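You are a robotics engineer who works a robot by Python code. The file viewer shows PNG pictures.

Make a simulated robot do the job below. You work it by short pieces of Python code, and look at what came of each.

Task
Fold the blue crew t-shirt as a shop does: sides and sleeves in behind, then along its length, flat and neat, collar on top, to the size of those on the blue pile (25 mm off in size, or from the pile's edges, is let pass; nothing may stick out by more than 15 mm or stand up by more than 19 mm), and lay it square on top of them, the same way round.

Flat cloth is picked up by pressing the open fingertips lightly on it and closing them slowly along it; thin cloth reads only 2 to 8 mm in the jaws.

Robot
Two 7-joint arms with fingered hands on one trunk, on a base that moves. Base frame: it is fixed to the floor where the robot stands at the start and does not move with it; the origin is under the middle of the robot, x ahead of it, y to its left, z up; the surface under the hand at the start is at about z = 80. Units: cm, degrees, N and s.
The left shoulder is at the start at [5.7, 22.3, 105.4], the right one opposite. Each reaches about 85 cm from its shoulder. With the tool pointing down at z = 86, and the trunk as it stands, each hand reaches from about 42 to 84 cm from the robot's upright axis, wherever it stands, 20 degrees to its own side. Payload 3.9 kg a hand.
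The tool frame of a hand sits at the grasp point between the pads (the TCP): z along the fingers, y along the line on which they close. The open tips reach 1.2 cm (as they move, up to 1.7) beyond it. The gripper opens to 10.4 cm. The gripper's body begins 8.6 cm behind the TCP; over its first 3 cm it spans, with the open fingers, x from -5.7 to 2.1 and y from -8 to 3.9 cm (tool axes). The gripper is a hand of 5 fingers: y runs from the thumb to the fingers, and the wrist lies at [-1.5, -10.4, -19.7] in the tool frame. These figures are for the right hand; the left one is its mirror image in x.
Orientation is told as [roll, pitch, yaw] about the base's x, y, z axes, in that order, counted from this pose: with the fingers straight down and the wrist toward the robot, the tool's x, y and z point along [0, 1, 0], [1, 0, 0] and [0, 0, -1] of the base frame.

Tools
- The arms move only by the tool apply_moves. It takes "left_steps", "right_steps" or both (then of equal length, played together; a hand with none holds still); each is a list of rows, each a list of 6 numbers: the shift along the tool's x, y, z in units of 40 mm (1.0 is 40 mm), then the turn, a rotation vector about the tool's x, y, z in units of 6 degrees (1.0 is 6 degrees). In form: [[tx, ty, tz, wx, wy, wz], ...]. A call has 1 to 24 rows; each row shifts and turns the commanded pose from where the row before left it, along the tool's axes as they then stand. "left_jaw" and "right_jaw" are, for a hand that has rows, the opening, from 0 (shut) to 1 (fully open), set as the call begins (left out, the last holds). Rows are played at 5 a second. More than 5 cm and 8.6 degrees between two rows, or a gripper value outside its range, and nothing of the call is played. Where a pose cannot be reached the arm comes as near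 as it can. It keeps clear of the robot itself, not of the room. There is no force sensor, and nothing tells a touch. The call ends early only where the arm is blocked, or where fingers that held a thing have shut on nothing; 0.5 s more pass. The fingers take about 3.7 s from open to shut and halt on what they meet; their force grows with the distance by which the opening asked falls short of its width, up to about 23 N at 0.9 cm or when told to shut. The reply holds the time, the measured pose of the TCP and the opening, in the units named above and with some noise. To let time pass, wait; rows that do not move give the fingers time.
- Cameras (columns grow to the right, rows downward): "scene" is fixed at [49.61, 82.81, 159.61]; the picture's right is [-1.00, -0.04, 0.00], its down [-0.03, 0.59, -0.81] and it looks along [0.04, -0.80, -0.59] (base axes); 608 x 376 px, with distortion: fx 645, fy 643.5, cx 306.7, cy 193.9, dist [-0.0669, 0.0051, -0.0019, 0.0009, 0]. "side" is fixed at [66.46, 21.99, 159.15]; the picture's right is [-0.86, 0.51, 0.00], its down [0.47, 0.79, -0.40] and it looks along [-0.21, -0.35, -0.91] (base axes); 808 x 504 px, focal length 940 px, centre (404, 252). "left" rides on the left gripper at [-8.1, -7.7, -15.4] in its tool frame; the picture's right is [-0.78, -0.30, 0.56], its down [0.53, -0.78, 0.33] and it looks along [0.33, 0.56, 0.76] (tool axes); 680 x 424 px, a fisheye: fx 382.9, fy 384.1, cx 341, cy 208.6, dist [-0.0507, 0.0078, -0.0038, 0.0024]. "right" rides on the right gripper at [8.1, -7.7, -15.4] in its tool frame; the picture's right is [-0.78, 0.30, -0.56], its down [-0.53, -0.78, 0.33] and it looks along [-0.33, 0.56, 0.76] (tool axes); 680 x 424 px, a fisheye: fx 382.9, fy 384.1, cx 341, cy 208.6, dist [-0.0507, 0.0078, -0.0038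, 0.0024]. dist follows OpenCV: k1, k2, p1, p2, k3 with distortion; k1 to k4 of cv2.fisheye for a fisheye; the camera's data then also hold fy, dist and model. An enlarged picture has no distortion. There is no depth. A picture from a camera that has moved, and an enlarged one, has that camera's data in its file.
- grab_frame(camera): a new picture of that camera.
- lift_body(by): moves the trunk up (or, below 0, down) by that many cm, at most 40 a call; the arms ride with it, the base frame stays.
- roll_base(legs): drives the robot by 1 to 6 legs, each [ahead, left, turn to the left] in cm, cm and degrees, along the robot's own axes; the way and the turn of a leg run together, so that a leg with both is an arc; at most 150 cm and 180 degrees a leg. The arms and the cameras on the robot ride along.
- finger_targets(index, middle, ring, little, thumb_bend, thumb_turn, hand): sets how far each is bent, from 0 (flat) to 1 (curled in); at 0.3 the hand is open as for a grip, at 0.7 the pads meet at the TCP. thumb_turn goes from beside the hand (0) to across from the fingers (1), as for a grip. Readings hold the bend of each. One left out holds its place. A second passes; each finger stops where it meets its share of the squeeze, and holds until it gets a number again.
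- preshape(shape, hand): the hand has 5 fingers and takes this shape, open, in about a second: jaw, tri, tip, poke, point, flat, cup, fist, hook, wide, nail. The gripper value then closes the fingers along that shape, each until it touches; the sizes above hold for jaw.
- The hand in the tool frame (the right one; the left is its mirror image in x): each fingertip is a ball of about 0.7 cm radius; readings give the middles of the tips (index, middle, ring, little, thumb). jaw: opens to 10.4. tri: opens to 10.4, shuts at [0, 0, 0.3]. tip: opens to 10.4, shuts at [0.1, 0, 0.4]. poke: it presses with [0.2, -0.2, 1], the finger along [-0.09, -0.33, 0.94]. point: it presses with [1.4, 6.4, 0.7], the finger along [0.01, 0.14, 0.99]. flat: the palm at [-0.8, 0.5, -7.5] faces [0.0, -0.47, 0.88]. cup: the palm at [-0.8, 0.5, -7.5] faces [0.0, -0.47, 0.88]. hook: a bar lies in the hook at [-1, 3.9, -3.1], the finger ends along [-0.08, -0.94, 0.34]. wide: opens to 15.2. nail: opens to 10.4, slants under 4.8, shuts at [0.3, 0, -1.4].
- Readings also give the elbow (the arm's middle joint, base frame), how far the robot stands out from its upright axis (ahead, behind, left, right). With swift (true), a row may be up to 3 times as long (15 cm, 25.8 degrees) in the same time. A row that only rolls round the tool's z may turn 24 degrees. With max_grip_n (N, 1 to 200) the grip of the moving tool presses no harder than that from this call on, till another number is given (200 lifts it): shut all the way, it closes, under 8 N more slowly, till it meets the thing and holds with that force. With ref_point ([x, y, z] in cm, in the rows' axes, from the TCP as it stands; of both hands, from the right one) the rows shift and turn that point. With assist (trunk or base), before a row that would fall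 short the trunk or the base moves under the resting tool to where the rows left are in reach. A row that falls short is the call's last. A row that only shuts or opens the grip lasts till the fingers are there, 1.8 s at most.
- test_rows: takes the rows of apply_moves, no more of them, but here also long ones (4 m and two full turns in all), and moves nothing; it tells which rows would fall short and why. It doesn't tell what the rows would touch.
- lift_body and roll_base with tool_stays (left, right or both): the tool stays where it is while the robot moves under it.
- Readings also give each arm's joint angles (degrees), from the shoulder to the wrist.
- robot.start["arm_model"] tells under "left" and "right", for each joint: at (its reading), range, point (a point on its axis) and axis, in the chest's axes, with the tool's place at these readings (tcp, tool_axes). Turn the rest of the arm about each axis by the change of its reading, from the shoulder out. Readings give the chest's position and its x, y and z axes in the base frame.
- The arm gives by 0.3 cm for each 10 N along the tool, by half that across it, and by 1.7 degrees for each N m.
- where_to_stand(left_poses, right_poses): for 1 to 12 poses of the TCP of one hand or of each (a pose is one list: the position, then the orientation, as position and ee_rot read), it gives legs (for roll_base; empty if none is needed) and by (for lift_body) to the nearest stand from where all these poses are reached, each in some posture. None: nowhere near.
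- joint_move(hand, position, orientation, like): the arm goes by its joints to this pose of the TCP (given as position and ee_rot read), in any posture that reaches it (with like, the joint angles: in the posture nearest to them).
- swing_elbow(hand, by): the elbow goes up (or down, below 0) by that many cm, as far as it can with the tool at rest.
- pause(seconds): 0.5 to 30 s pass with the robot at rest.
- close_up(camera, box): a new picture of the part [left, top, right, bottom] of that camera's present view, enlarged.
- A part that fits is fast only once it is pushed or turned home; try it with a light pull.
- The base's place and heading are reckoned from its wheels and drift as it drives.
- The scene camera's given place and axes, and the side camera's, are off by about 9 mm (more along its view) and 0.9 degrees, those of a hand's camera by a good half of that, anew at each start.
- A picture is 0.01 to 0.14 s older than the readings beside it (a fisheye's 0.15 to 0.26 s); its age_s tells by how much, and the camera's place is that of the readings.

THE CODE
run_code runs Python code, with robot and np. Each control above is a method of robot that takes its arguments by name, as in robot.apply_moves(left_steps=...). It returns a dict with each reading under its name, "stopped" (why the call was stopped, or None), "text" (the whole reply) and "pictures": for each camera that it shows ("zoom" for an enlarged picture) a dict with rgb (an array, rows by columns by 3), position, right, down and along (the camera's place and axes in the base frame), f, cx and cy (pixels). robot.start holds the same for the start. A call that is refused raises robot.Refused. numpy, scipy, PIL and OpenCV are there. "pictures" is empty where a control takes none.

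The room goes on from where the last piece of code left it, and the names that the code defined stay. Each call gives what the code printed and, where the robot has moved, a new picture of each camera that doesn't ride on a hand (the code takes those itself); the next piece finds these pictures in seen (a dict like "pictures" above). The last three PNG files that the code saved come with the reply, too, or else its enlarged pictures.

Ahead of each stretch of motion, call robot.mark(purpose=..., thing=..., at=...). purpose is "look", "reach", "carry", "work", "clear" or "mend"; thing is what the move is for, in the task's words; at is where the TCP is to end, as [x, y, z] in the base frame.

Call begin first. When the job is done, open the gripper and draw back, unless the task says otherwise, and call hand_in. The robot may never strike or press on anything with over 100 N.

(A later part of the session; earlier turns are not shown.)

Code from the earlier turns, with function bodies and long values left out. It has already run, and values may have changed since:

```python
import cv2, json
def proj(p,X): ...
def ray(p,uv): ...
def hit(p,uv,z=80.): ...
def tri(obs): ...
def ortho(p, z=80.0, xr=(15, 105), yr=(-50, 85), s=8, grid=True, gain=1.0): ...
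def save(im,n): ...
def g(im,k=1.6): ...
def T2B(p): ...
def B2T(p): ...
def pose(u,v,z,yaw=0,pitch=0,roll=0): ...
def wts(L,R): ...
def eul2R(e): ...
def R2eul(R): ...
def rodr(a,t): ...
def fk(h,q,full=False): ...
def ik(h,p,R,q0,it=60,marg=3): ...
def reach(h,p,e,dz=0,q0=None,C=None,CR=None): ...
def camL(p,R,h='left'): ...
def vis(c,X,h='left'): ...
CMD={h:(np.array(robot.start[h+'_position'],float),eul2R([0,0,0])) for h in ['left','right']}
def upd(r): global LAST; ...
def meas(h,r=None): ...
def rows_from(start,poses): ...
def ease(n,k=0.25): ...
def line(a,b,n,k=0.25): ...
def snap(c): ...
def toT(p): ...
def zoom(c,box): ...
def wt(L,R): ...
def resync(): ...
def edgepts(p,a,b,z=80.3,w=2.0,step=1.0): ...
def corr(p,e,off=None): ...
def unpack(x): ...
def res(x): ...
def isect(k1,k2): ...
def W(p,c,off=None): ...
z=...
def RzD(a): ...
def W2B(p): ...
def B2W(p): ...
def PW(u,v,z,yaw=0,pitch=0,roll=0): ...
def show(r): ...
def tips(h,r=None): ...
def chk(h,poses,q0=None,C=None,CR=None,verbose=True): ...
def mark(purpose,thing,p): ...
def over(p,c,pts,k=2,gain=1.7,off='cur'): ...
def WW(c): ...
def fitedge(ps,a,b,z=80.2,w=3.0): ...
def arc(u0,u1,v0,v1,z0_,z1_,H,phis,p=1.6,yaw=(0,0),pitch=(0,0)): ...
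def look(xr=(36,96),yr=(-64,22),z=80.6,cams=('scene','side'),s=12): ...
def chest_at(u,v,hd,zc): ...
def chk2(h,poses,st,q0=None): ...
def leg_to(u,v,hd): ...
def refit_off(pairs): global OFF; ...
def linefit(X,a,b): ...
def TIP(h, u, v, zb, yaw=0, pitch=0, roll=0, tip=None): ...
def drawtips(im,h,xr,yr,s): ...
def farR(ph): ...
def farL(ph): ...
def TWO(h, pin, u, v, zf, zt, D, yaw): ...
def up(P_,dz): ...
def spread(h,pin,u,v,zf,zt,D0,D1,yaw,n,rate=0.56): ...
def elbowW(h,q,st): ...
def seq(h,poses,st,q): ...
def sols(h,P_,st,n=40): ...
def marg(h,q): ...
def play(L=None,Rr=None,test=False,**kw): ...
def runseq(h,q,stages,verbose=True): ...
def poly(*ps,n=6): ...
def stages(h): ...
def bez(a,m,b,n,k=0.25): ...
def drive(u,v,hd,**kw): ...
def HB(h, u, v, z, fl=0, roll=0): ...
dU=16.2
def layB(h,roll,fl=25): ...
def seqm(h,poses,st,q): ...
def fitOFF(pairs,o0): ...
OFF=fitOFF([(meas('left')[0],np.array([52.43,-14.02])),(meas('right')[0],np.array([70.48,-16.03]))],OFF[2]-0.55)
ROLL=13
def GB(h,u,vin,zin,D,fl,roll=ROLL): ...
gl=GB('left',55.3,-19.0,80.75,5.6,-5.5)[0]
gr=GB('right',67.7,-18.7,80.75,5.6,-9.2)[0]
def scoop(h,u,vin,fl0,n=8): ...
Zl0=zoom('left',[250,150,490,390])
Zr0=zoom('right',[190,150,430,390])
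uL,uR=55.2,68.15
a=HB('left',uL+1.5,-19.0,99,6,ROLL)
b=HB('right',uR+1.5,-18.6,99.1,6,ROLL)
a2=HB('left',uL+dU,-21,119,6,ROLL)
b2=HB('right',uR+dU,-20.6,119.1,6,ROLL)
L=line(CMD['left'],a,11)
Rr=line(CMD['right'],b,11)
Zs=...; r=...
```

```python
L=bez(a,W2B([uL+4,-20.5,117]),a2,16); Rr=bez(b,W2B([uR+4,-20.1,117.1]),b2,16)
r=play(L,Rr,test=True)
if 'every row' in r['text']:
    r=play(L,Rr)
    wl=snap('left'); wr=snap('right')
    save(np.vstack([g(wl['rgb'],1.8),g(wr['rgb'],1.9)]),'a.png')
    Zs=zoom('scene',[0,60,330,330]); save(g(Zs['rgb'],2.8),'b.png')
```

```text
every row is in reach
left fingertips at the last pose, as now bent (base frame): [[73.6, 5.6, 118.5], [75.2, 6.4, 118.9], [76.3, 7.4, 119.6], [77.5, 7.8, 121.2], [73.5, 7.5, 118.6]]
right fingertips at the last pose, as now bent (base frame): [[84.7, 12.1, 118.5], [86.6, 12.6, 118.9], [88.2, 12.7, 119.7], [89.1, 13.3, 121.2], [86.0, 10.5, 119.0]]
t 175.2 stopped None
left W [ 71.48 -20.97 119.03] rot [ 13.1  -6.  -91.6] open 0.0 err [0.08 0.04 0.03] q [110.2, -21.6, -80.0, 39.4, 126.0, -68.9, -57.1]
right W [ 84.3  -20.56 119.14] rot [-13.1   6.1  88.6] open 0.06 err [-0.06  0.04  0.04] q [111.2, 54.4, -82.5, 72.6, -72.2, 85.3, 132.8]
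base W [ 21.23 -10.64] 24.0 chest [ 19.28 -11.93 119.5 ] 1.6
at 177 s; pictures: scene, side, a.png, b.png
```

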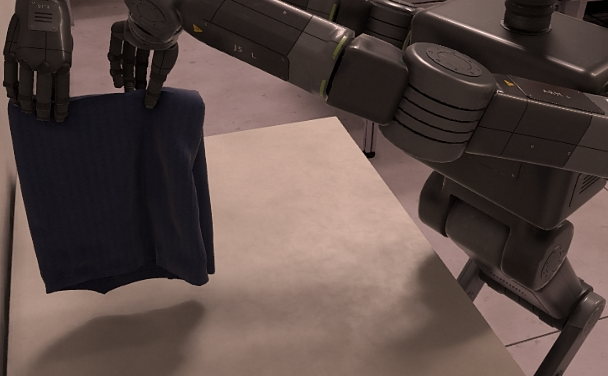

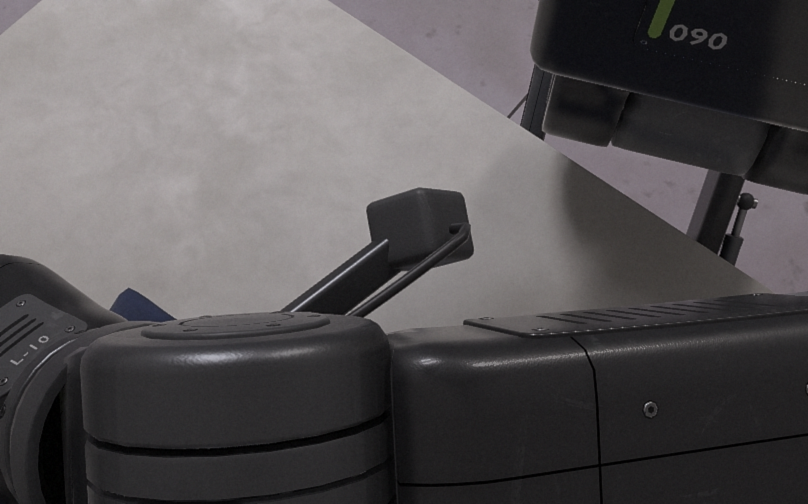

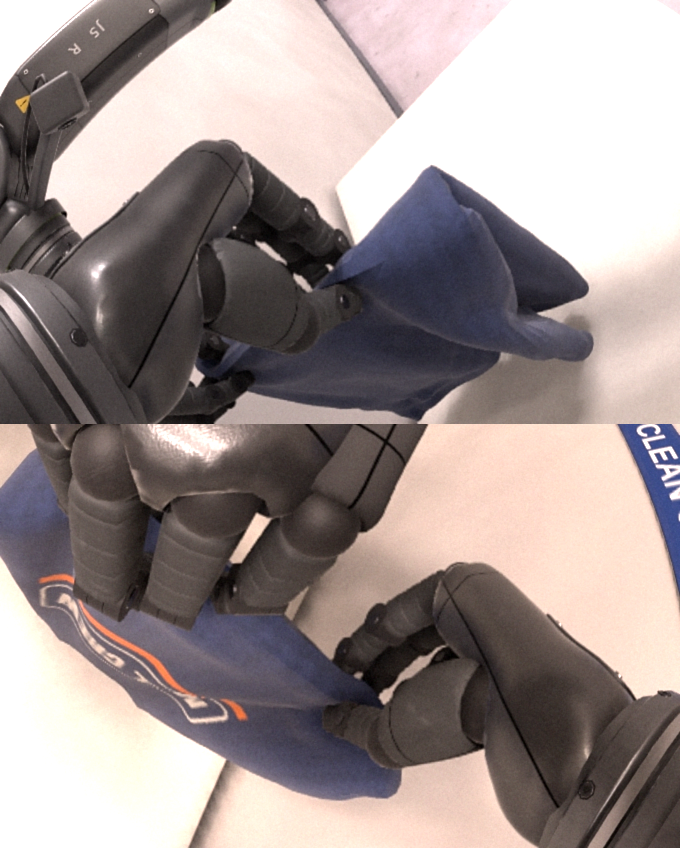

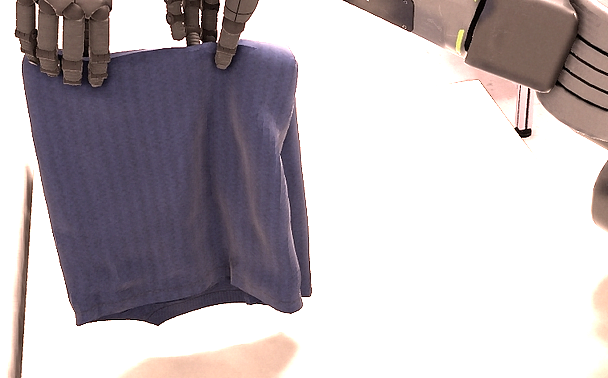

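```python
q_=W(Zs,'scene')
for nm,uv,vv in [('hem far',(78,325),-19.5),('neck far',(160,325),-22),('hem near',(301,310),-18),('shoulder near',(311,295),-22.5),('nose far',(22,52),-21),('nose near',(295,55),-21.5)]:
    d=ray(q_,uv)[0]; o=q_['position']; print(nm,(o+d*(vv-o[1])/d[1]).round(1))
wl_=W(wl,'left',OFF)
print(tri([(q_,(301,310)),(wl_,(590,350))]),tri([(q_,(311,295)),(wl_,(588,293))]),tri([(q_,(78,325)),(wl_,(415,419))]))
Zl=zoom('left',[380,150,654,424]); save(g(Zl['rgb'],2.2),'a.png')
```

```text
hem far [ 92.6 -19.5  87.6]
neck far [ 84.2 -22.   82.7]
hem near [ 67.6 -18.   84.3]
shoulder near [ 65.7 -22.5  82.2]
nose far [ 90.2 -21.  121. ]
nose near [ 64.9 -21.5 116.7]
(array([ 68.08, -14.15,  88.02]), [0.07, 0.07]) (array([ 65.93, -20.72,  83.84]), [0.02, 0.02]) (array([ 91.9 , -16.51,  90.24]), [0.04, 0.04])
at 181 s; pictures: a.png
```

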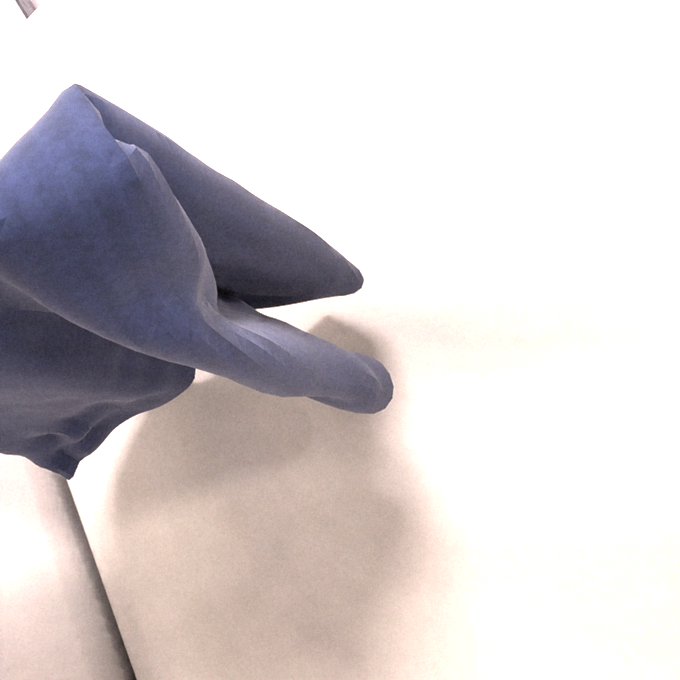

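```python
Zs1=zoom('scene',[130,70,230,150]); Zs2=zoom('scene',[30,220,230,310])
save(np.hstack([g(Zs1['rgb'],3),g(Zs2['rgb'],3.2)]),'a.png')
Zr=zoom('right',[0,20,420,424]); save(g(Zr['rgb'],1.8),'b.png')
q1=W(Zs1,'scene'); ql=W(Zl,'left',OFF); d=ray(ql,(76,85))[0]; o=ql['position']
for t in [14,15,16,17,18,19,20,21]:
    X=o+d*t; print(X.round(1),proj(q1,X).round(0))
```

```text
[ 63.7 -20.4 121. ] [448.  16.]
[ 63.9 -21.  120.2] [438.  31.]
[ 64.2 -21.6 119.5] [428.  45.]
[ 64.4 -22.3 118.8] [418.  59.]
[ 64.7 -22.9 118.1] [408.  73.]
[ 64.9 -23.6 117.3] [398.  86.]
[ 65.2 -24.2 116.6] [389. 100.]
[ 65.4 -24.8 115.9] [380. 113.]
at 185 s; pictures: a.png, b.png
```

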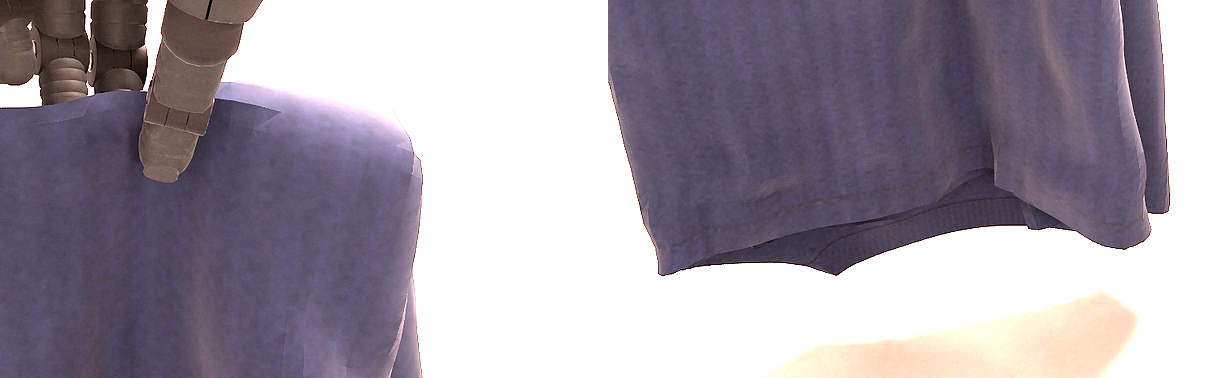

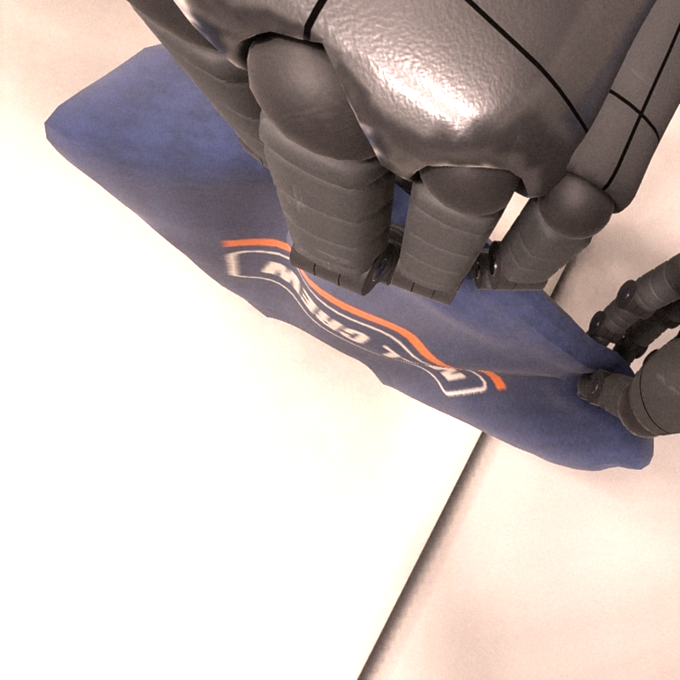

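```python
a3=HB('left',uL+dU-0.15,-2.4,103.5,12,ROLL); b3=HB('right',uR+dU+0.15,-2.0,103.5,12,ROLL)
L=bez(a2,W2B([uL+dU,-11,114.5]),a3,13); Rr=bez(b2,W2B([uR+dU,-10.6,114.5]),b3,13)
r=play(L,Rr,test=True)
if 'every row' in r['text']:
    r=play(L,Rr)
    wl=snap('left'); wr=snap('right')
    save(np.vstack([g(wl['rgb'],1.8),g(wr['rgb'],1.9)]),'a.png')
    save(ortho(WW('right'),z=80.8,xr=(55,100),yr=(-35,15),s=16,gain=1.8),'b.png')
```

```text
every row is in reach
left fingertips at the last pose, as now bent (base frame): [[66.7, 22.9, 103.1], [68.4, 23.7, 103.4], [69.5, 24.6, 104.1], [70.7, 25.2, 105.7], [66.7, 24.8, 103.0]]
right fingertips at the last pose, as now bent (base frame): [[78.2, 29.3, 102.8], [80.1, 29.9, 103.2], [81.6, 30.1, 104.0], [82.5, 30.8, 105.6], [79.5, 27.9, 103.5]]
t 192.3 stopped None
left W [ 71.29  -2.43 103.62] rot [ 13.1 -11.5 -92.6] open 0.0 err [ 0.04 -0.03  0.12] q [89.9, 9.0, -84.0, 65.9, 125.2, -61.4, -71.9]
right W [ 84.43  -1.94 103.65] rot [-13.2  11.5  87.4] open 0.06 err [-0.07  0.06  0.15] q [97.7, 32.4, -90.1, 68.9, -84.3, 66.7, 147.2]
base W [ 21.23 -10.64] 24.0 chest [ 19.3  -11.68 119.39] 1.7
at 193 s; pictures: scene, side, a.png, b.png
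```

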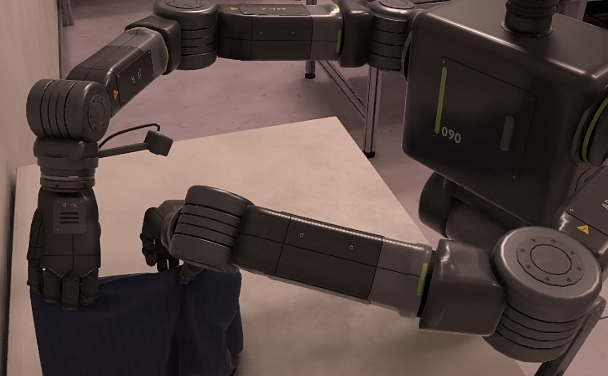

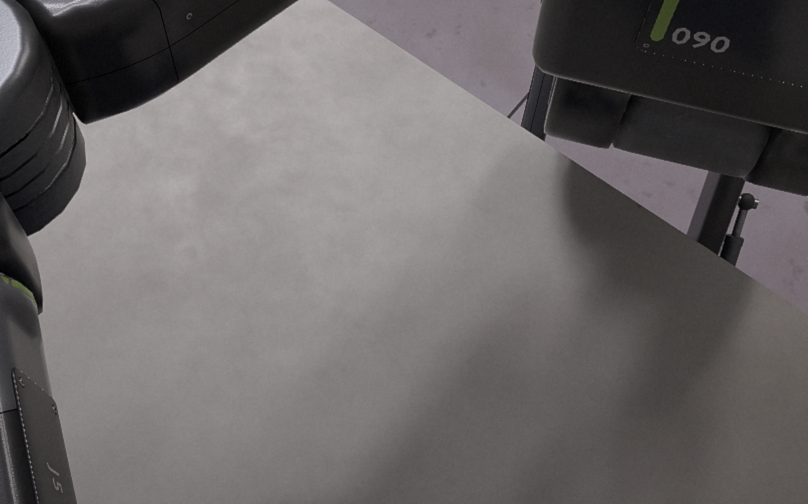

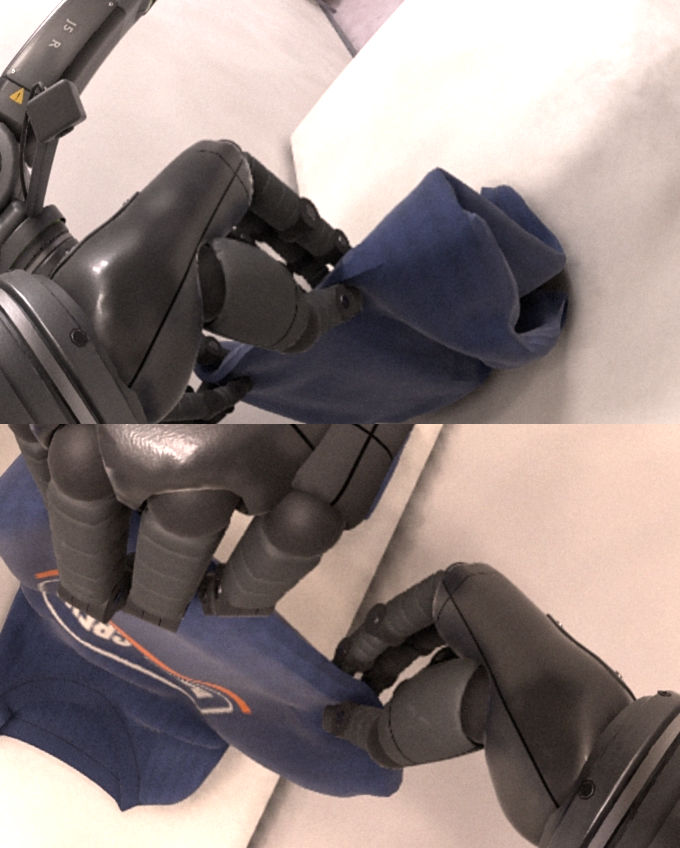

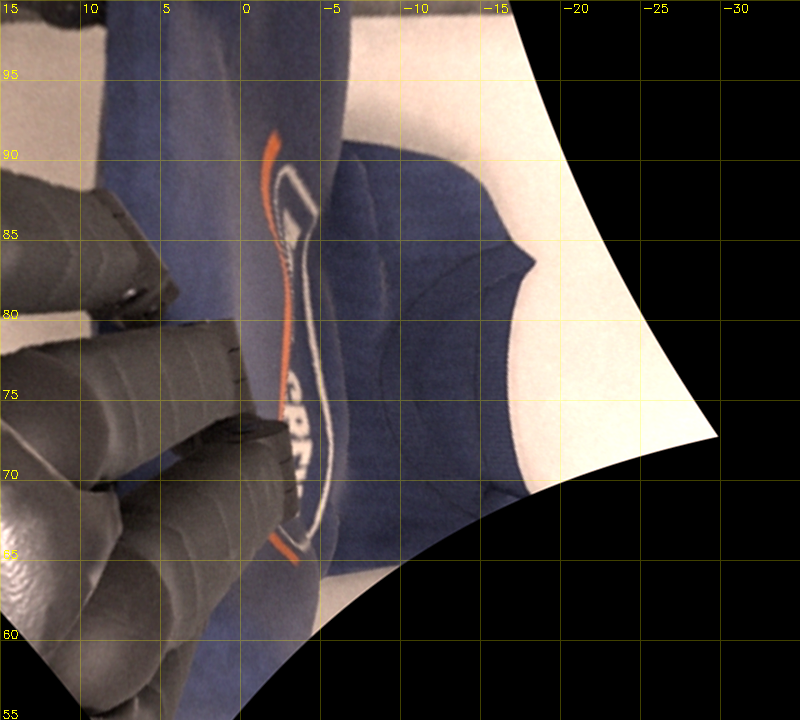

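```python
Zl=zoom('left',[370,150,644,424]); Zr=zoom('right',[0,150,280,424])
save(np.hstack([g(Zl['rgb'],2.2),g(Zr['rgb'],2.2)]),'a.png')
```

```text
at 193 s; pictures: a.png
```

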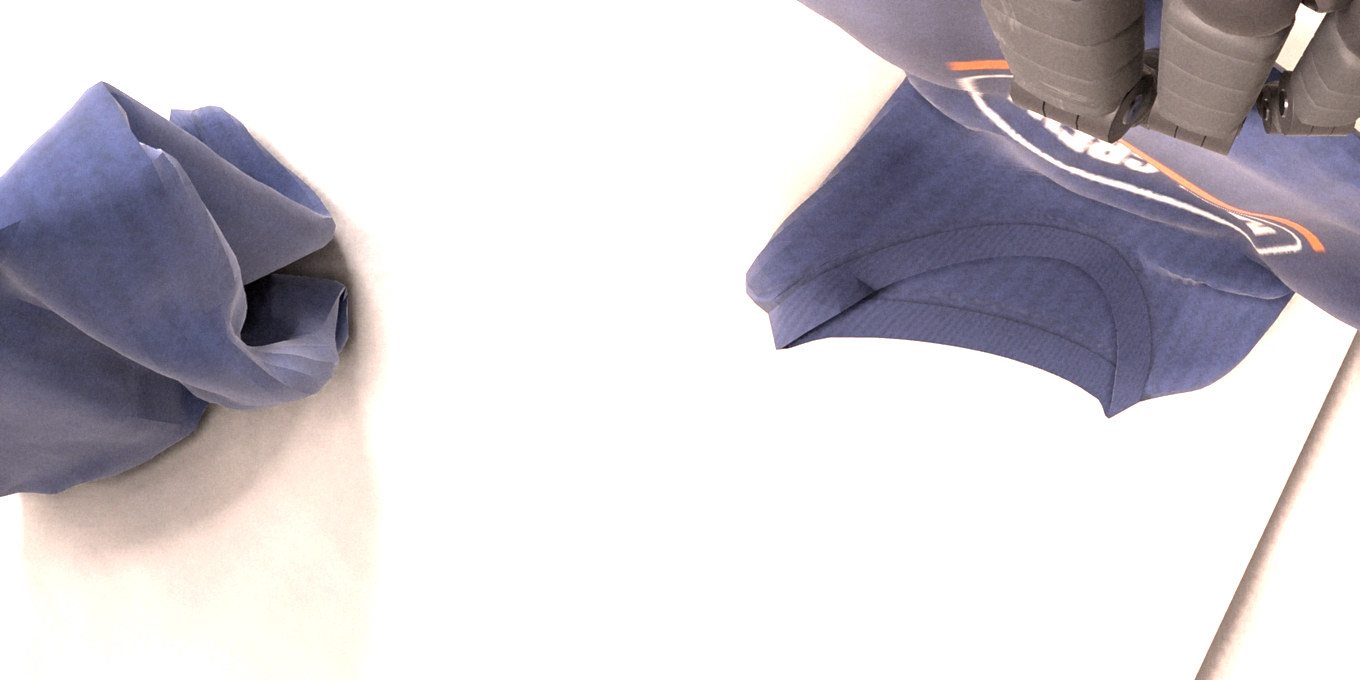

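```python
mark('carry','folded blue crew t-shirt to the blue pile',HB('left',uL+dU,54,87)[0])
r=drive(21.1,32.5,24); resync()
wl=snap('left'); wr=snap('right')
save(np.vstack([g(wl['rgb'],1.8),g(wr['rgb'],1.9)]),'a.png')
save(np.hstack([ortho(WW(c),z=84.3,xr=(55,100),yr=(10,62),s=14,gain=1.8) for c in ['left','right']]),'b.png')
Zl=zoom('left',[370,150,644,424]); Zr=zoom('right',[0,150,280,424])
save(np.hstack([g(Zl['rgb'],2.2),g(Zr['rgb'],2.2)]),'c.png')
```

```text
t 195.9 stopped None
left W [ 70.88  40.55 103.57] rot [ 13.  -11.6 -92.2] open 0.0 err [ 0.18 -0.05  0.07] q [89.8, 9.1, -84.0, 66.0, 125.2, -61.4, -71.9]
right W [ 83.99  41.09 103.64] rot [-13.2  11.5  87.8] open 0.06 err [ 0.04 -0.03  0.14] q [97.7, 32.5, -90.2, 69.1, -84.3, 66.7, 147.4]
base W [20.75 31.93] 24.5 chest [ 19.    30.96 119.39] 1.7
at 200 s; pictures: scene, side, a.png, b.png, c.png
```

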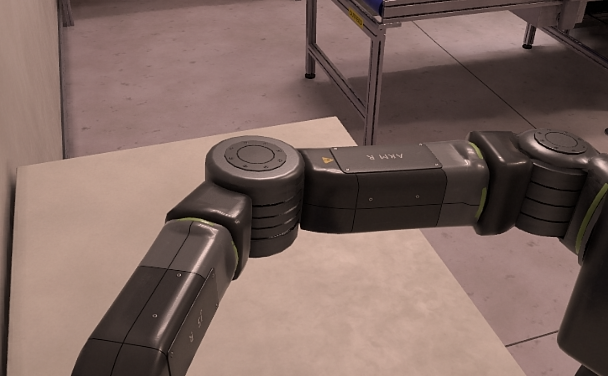

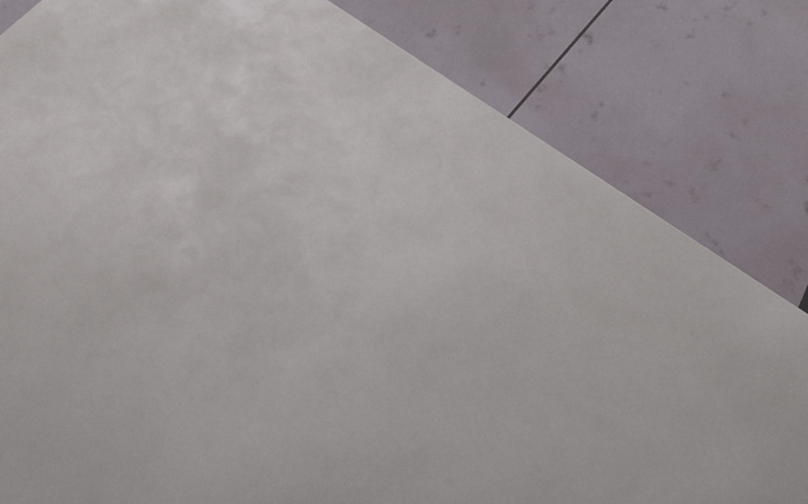

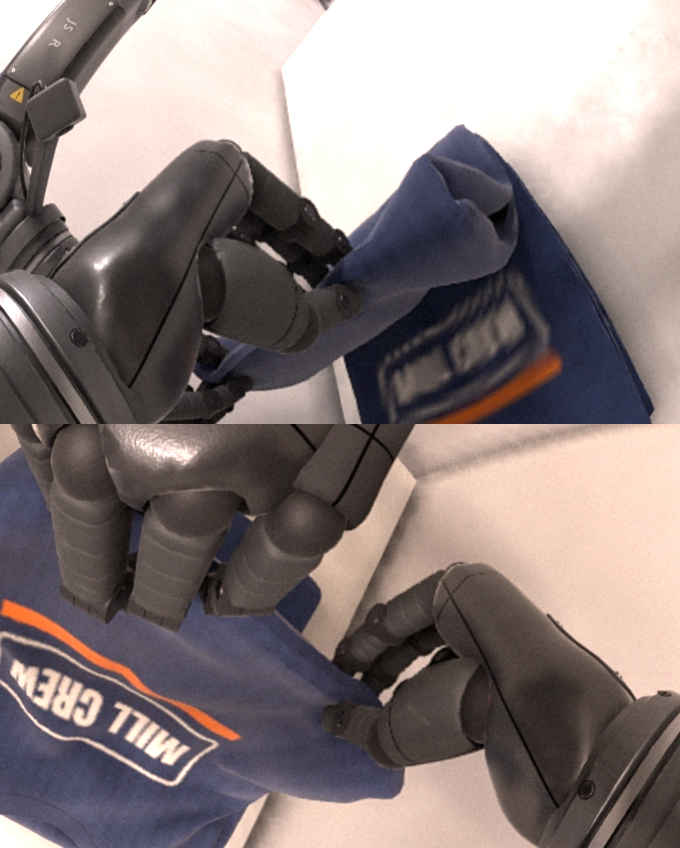

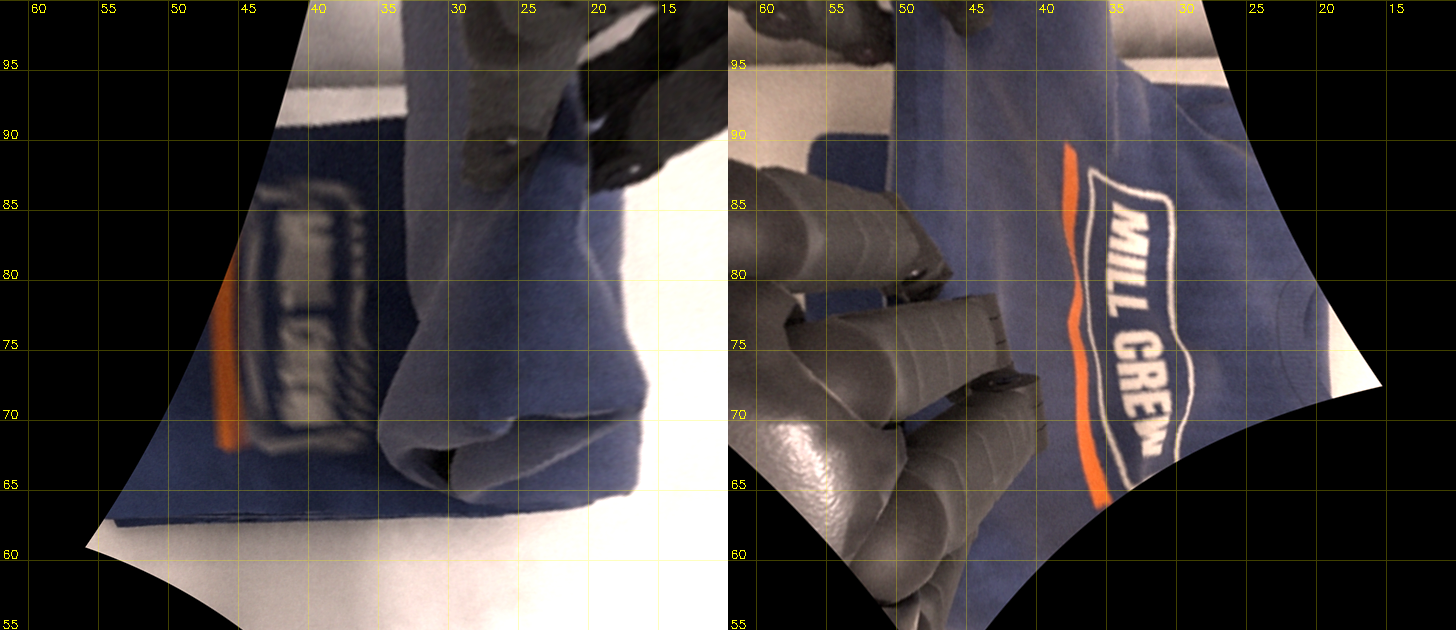

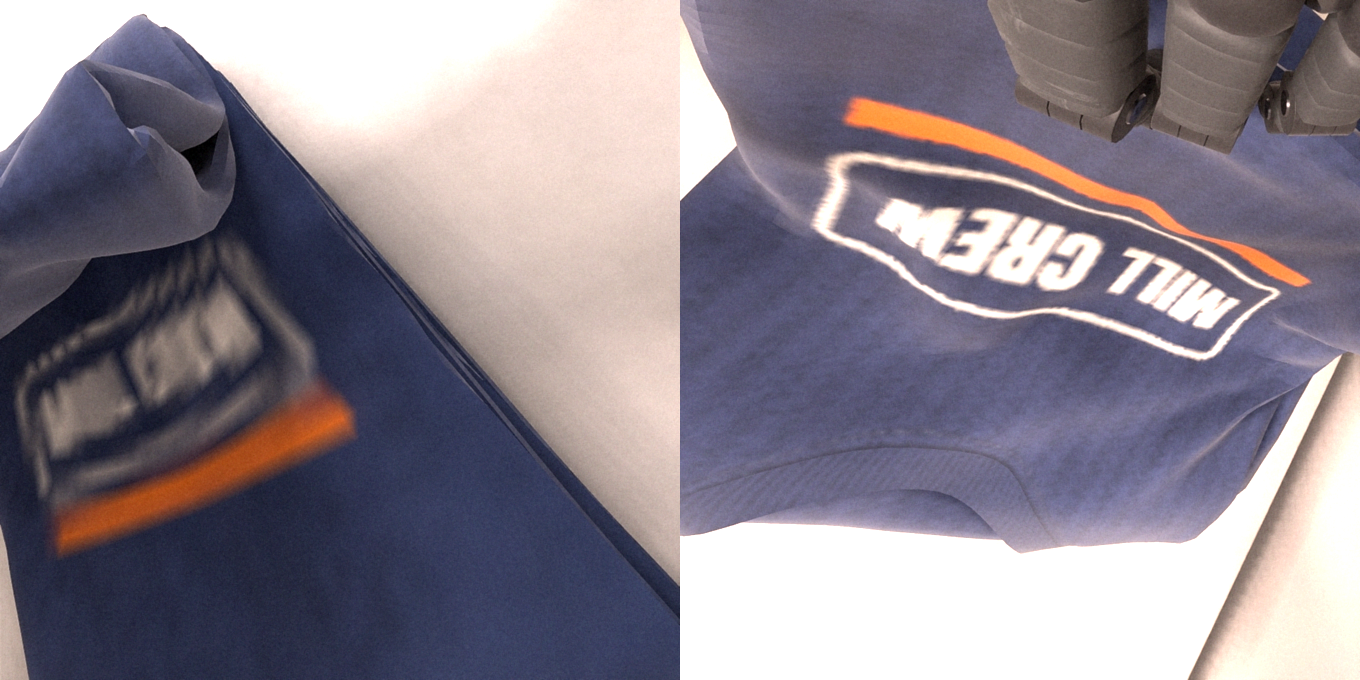

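```python
pl=WW('left'); pr=WW('right'); ps=WW('scene'); pd=WW('side')
save(np.vstack([cv2.resize(g(pl['rgb'],1.3),None,fx=1.6,fy=1.6),cv2.resize(g(pr['rgb'],1.3),None,fx=1.6,fy=1.6)]),'a.png')
a=ortho(pl,84.3,(55,100),(5,65),12,gain=1.4); b=ortho(pr,84.3,(55,100),(5,65),12,gain=1.4)
save(np.hstack([a,b]),'b.png')
save(np.vstack([cv2.resize(ps['rgb'],(808,500)),pd['rgb']]),'c.png')
print(tips('left'),tips('right'))
print(pl['position'],pr['position'])
```

```text
[[ 70.25  39.82 103.11]
 [ 72.26  40.08 103.38]
 [ 73.6   40.56 104.08]
 [ 74.79  40.58 105.7 ]
 [ 70.99  41.68 103.02]] [[ 83.19  41.88 102.9 ]
 [ 85.2   41.73 103.25]
 [ 86.73  41.36 104.16]
 [ 87.79  41.78 105.65]
 [ 83.87  40.04 103.5 ]]
[ 59.74  51.34 114.88] [ 72.24  36.76 118.11]
at 205 s; pictures: a.png, b.png, c.png
```

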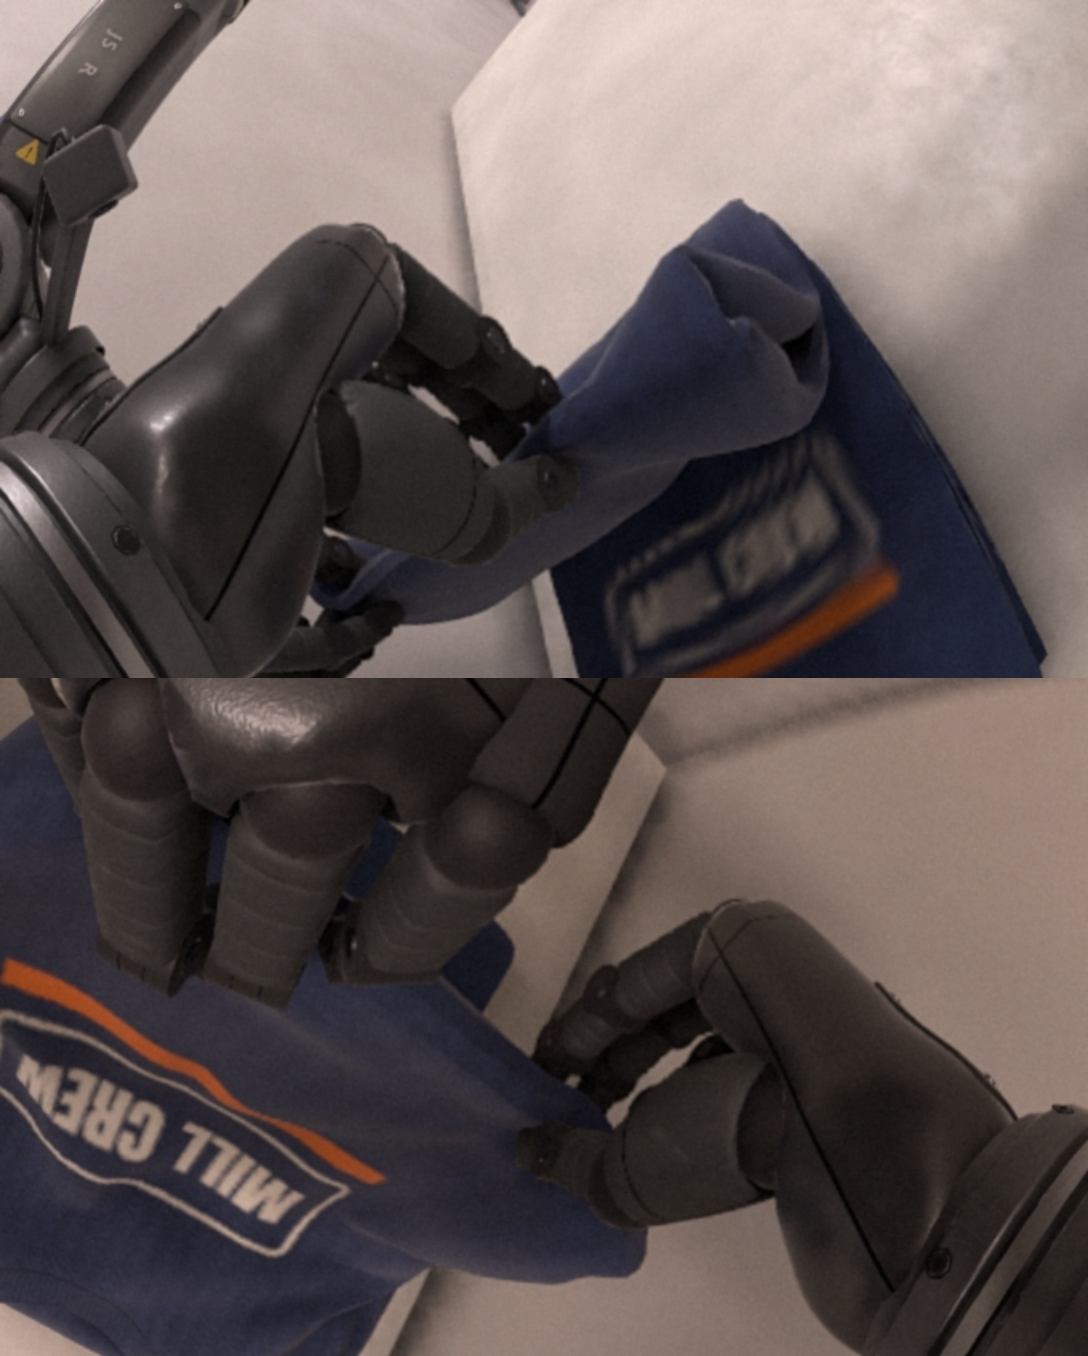

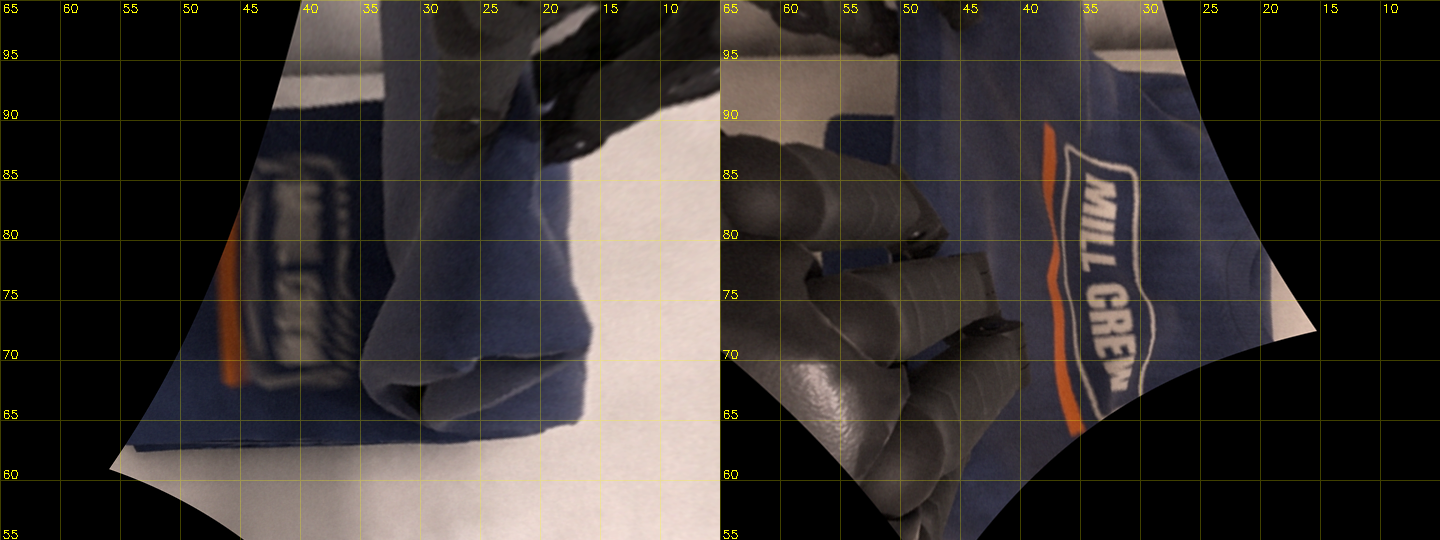

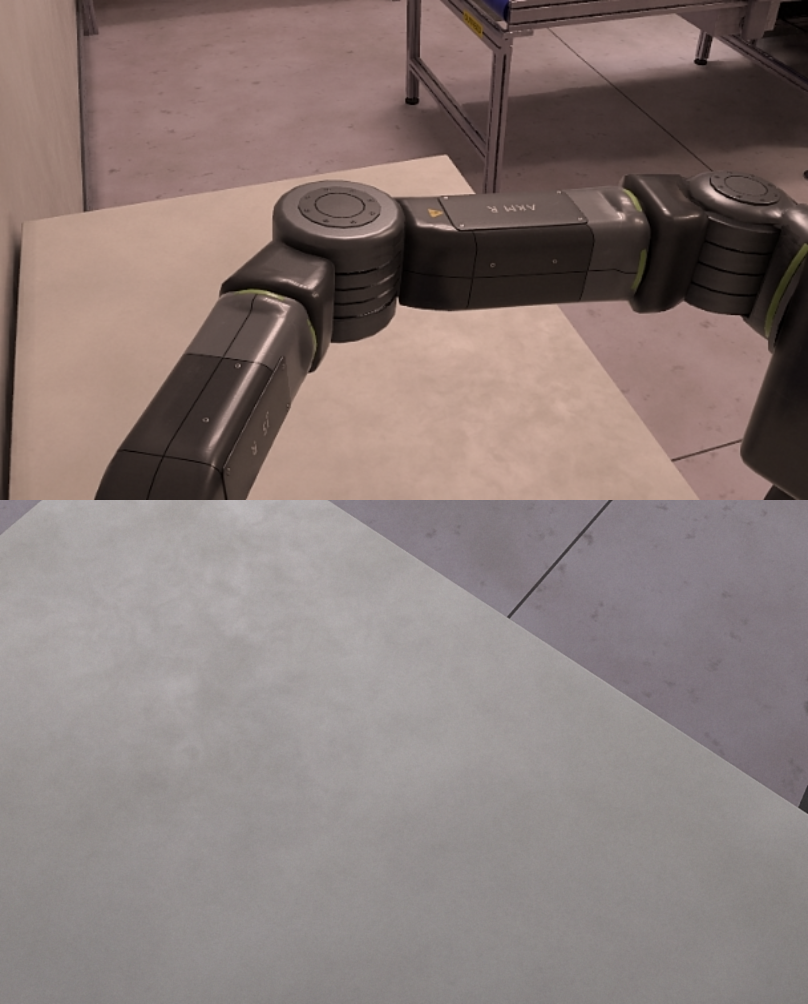

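```python
L0,R0=CMD['left'],CMD['right']
for fl in (12,18,24):
    L1=HB('left',70.8,50.5,92.5,fl=(12+fl)/2+2,roll=ROLL); R1=HB('right',83.9,50.9,92.5,fl=(12+fl)/2+2,roll=ROLL)
    L2=HB('left',70.8,54,87.3,fl=fl,roll=ROLL); R2=HB('right',83.9,54.3,87.3,fl=fl,roll=ROLL)
    Ls=bez(L0,W2B([70.85,47.0,99.5]),L1,8)+line(L1,L2,5); Rs=bez(R0,W2B([83.95,47.5,99.5]),R1,8)+line(R1,R2,5)
    chk('left',Ls);chk('right',Rs)
    print(fl,play(Ls,Rs,test=True)['text'][:400])
z=zoom('left',[300,100,560,300]); 
save(g(z['rgb'],1.6),'z.png')
```

```text
Traceback (most recent call last):
  File "code90", line 3, in <module>
    L1=HB('left',70.8,50.5,92.5,fl=(12+fl)/2+2,roll=ROLL); R1=HB('right',83.9,50.9,92.5,fl=(12+fl)/2+2,roll=ROLL)
  File "code73", line 4, in HB
    R=eul2R([0,0,-90 if h=='left' else 90])
  File "code6", line 5, in eul2R
    def eul2R(e): return Rot.from_euler('xyz',e,degrees=True).as_matrix()@R0
                         ~~~~~~~~~~~~~~~~~~~~~~~~~~~~~~~~~~~~~~~~~~~~~~~~^~~
ValueError: setting an array element with a sequence. The requested array has an inhomogeneous shape after 2 dimensions. The detected shape was (2, 3) + inhomogeneous part.
at 205 s; pictures: none, as the robot has not moved
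```

```python
R0=np.array([[0,1,0],[1,0,0],[0,0,-1.]]).T
La,Ra=CMD['left'],CMD['right']
print(HB('left',70.88,40.55,103.57,12,13)[1]-La[1], HB('right',83.99,41.09,103.64,12,13)[0]-Ra[0])
for fl in (12,18,24):
    Lb=HB('left',70.8,50.5,92.5,fl=(12+fl)/2+2,roll=ROLL); Rb=HB('right',83.9,50.9,92.5,fl=(12+fl)/2+2,roll=ROLL)
    Lc=HB('left',70.8,54,87.3,fl=fl,roll=ROLL); Rc=HB('right',83.9,54.3,87.3,fl=fl,roll=ROLL)
    Ls=bez(La,W2B([70.85,47.0,99.5]),Lb,8)+line(Lb,Lc,5); Rs=bez(Ra,W2B([83.95,47.5,99.5]),Rb,8)+line(Rb,Rc,5)
    chk('left',Ls);chk('right',Rs)
    print(fl,play(Ls,Rs,test=True)['text'][:400])
z=zoom('left',[300,100,560,300]); 
save(g(z['rgb'],1.6),'z.png')
```

```text
[[ 0.   -0.01  0.  ]
 [-0.01 -0.   -0.  ]
 [ 0.    0.    0.  ]] [0. 0. 0.]
left [np.float64(0.0), np.float64(0.0), np.float64(0.0), np.float64(0.0), np.float64(0.0), np.float64(0.0), np.float64(0.0), np.float64(0.0), np.float64(0.0), np.float64(0.0), np.float64(0.0), np.float64(0.0), np.float64(0.0)] [  74.   15.  -83.   48.  127.  -68. -101.]
right [np.float64(0.0), np.float64(0.0), np.float64(0.0), np.float64(0.0), np.float64(0.0), np.float64(0.0), np.float64(0.0), np.float64(0.0), np.float64(0.0), np.float64(0.0), np.float64(0.0), np.float64(0.0), np.float64(0.0)] [ 82.   3. -92.  32. -87.  53. 138.]
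every row is in reach
left fingertips at the last pose, as now bent (base frame): [[46.0, 75.3, 86.8], [47.6, 76.1, 87.2], [48.7, 77.1, 87.8], [49.9, 77.6, 89.4], [46.0, 77.2, 86.8]]
right fingertips at the last pose, as now bent (base frame): [[57.4, 81.6, 86.5], [59.3, 82.2, 86.8], [60.9, 82.4, 87.7], [61.8, 83.1, 89.2], [58.7, 80.2, 87.1]]
12 every row is in reach
left fingertips at the last pose, as now bent (base frame): [[46.0, 75.3, 86.8], [47.6, 76.1, 87.2], [48.7, 77.1, 87.8], [49.9, 77.6, 89.4], [46.0, 77.2, 86.8]]
right fingertips at the last pose, as now bent (base frame): [[57.4, 81.6, 86.5], [59.3, 82.2, 86.8], [60.9, 82.4, 87.7], [61.8, 83.1, 89.2], [58.7, 80.2, 87.1]]
left [np.float64(0.0), np.float64(0.0), np.float64(0.0), np.float64(0.0), np.float64(0.0), np.float64(0.0), np.float64(0.0), np.float64(0.0), np.float64(0.0), np.float64(0.0), np.float64(0.0), np.float64(0.0), np.float64(0.0)] [  72.   13.  -80.   41.  130.  -73. -107.]
right [np.float64(0.0), np.float64(0.0), np.float64(0.0), np.float64(0.0), np.float64(0.0), np.float64(0.0), np.float64(0.0), np.float64(0.0), np.float64(0.0), np.float64(0.0), np.float64(0.0), np.float64(0.0), np.float64(0.0)] [ 82.  -5. -93.  18. -87.  58. 134.]
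every row is in reach
left fingertips at the last pose, as now bent (base frame): [[45.9, 75.2, 86.8], [47.6, 76.1, 87.2], [48.7, 77.1, 87.8], [49.8, 77.7, 89.4], [46.0, 77.2, 86.6]]
right fingertips at the last pose, as now bent (base frame): [[57.5, 81.6, 86.4], [59.3, 82.2, 86.8], [60.9, 82.4, 87.7], [61.7, 83.2, 89.1], [58.7, 80.1, 87.2]]
18 every row is in reach
left fingertips at the last pose, as now bent (base frame): [[45.9, 75.2, 86.8], [47.6, 76.1, 87.2], [48.7, 77.1, 87.8], [49.8, 77.7, 89.4], [46.0, 77.2, 86.6]]
right fingertips at the last pose, as now bent (base frame): [[57.5, 81.6, 86.4], [59.3, 82.2, 86.8], [60.9, 82.4, 87.7], [61.7, 83.2, 89.1], [58.7, 80.1, 87.2]]
left [np.float64(0.0), np.float64(0.0), np.float64(0.0), np.float64(0.0), np.float64(0.0), np.float64(0.0), np.float64(0.0), np.float64(0.0), np.float64(0.0), np.float64(0.0), np.float64(0.0), np.float64(0.0), np.float64(0.0)] [  71.    9.  -77.   32.  134.  -80. -114.]
right [np.float64(0.0), np.float64(0.0), np.float64(0.0), np.float64(0.0), np.float64(0.0), np.float64(0.0), np.float64(0.0), np.float64(0.0), np.float64(0.0), np.float64(0.0), np.float64(0.0), np.float64(0.4), np.float64(0.8)] [ 82. -16. -94.   5. -86.  62. 126.]
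right hand would fall short: row 12, 13 (row 12: the arm is stretched; short by 0.7 cm and 0.0 degrees; the last pose is in reach with the trunk moved by -20.0 cm; with assist the robot looks for a place from which the rows are in reach)
left fingertips at the last pose, as now bent (base frame): [[45.9, 75.2, 86.9], [47.6, 76.1, 87.2], [48.8, 77.1, 87.8], [49.8, 77.8, 89.4], [46.1, 77.1, 86.5]]
right fingertips at the last pose, as now bent (base frame): [[57.5, 81.5, 86.3], [59.4, 82.1, 86.7], [60.9, 82.4, 87.6], [61.7, 83.4, 89.1], [58.6, 80.1, 87.3]]
24 right hand would fall short: row 12, 13 (row 12: the arm is stretched; short by 0.7 cm and 0.0 degrees; the last pose is in reach with the trunk moved by -20.0 cm; with assist the robot looks for a place from which the rows are in reach)
left fingertips at the last pose, as now bent (base frame): [[45.9, 75.2, 86.9], [47.6, 76.1, 87.2], [48.8, 77.1, 87.8], [49.8, 77.8, 89.4], [46.1, 77.1, 86.5]]
r
at 205 s; pictures: scene, side, z.png
```

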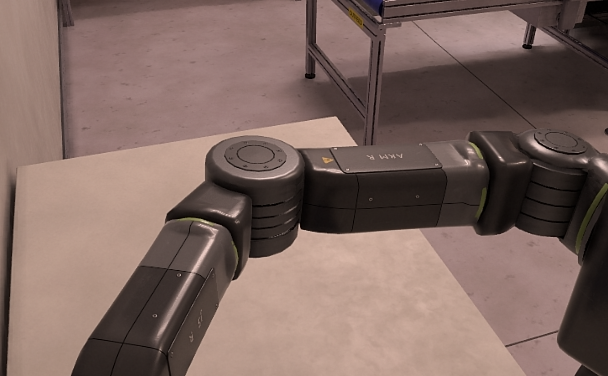

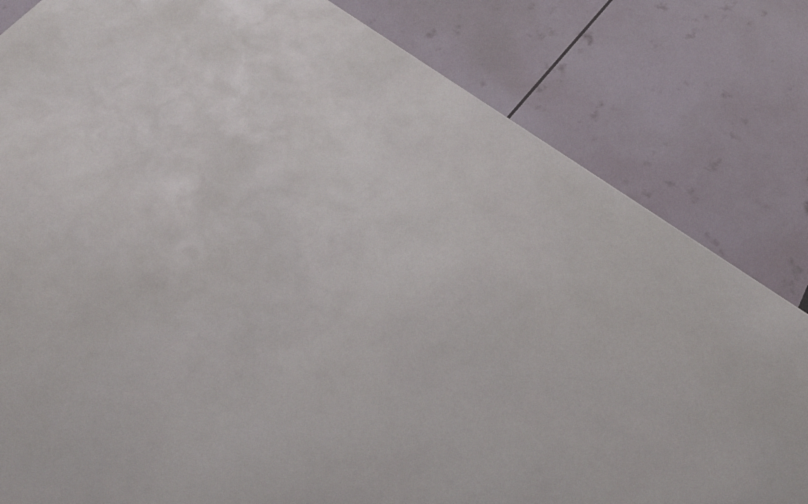

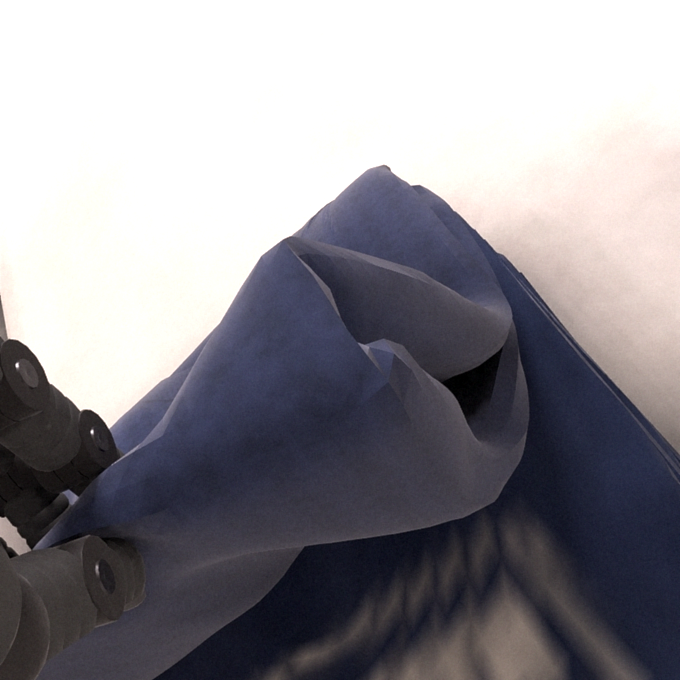

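```python
Lb=HB('left',70.8,50.5,92.5,fl=15,roll=ROLL); Rb=HB('right',83.9,50.9,92.5,fl=15,roll=ROLL)
mark('carry','blue crew t-shirt',W2B([77.3,54,87.3]))
r=play(bez(La,W2B([70.85,47.0,99.5]),Lb,10),bez(Ra,W2B([83.95,47.5,99.5]),Rb,10))
print(r['text'][:900])
def look(z=84.3,gain=1.4,xr=(55,100),yr=(10,70)):
    global pl,pr
    pl=WW('left'); pr=WW('right')
    save(np.vstack([cv2.resize(g(pl['rgb'],1.3),None,fx=1.6,fy=1.6),cv2.resize(g(pr['rgb'],1.3),None,fx=1.6,fy=1.6)]),'a.png')
    a=ortho(pl,z,xr,yr,12,gain=gain); b=ortho(pr,z,xr,yr,12,gain=gain)
    save(np.hstack([a,b]),'b.png')
    print(pl['position'],pr['position'])
look()
```

```text
t 208.1 stopped None
left W [70.87 50.51 92.54] rot [ 13.6 -14.3 -93.5] open 0.0 err [0.07 0.01 0.04] q [76.8, 15.2, -80.8, 55.9, 126.4, -67.3, -93.5]
right W [83.95 50.83 92.44] rot [-13.5  14.5  86.4] open 0.06 err [ 0.05 -0.07 -0.06] q [87.8, 12.5, -93.7, 47.4, -89.0, 58.7, 146.7]
base W [20.75 31.93] 24.5 chest [ 18.98  31.06 119.42] 1.7
time_s: 208.1
left_position: [47.59, 72.91, 92.54]
left_ee_rot: [13.6, -14.3, -72.4]
left_opening: 0.0
left_shape: jaw
left_bend: [0.67, 0.7, 0.72, 0.72, 0.67, 1.0]
left_fingertips: [[-0.72, 0.65, 0.45], [1.3, 0.37, 0.58], [2.76, -0.01, 0.1], [4.28, 0.25, -1.19], [-0.01, -1.22, 0.32]]
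left_joint angles: [76.8, 15.2, -80.8, 55.9, 126.4, -67.3, -93.5]
left_elbow: [10.0, 81.2, 111.5]
right_position: [59.67, 77.93, 92.44]
right_ee_rot: [-13.5, 14.5, 107.5]
right_opening: 0.06
right_shape: jaw
right_bend: [0.68, 0.69, 0.71, 0.71, 0.69, 1.0]
right_fingertips: [[0.94, 0.89, 0.37], [-1.1, 0.75, 0.51], [-2.79, 0.27, 0.05], [-4.16, 0.42, -1.22], [0.16, -1.0, 0.32]]
right_joint angles: [87.8, 12.5, -93.7, 47.4, -89.0, 58.7, 146.7]
right_elbow: [51.0, 42.4, 117.2]
left joints allow a turn about the tool's z of: [50.0, -50.0]
right joints allow a turn about the tool's z of: [10.0, -20.0]
trunk travel
[ 59.87  62.03 103.18] [ 72.05  47.54 107.06]
at 209 s; pictures: scene, side, a.png, b.png
```

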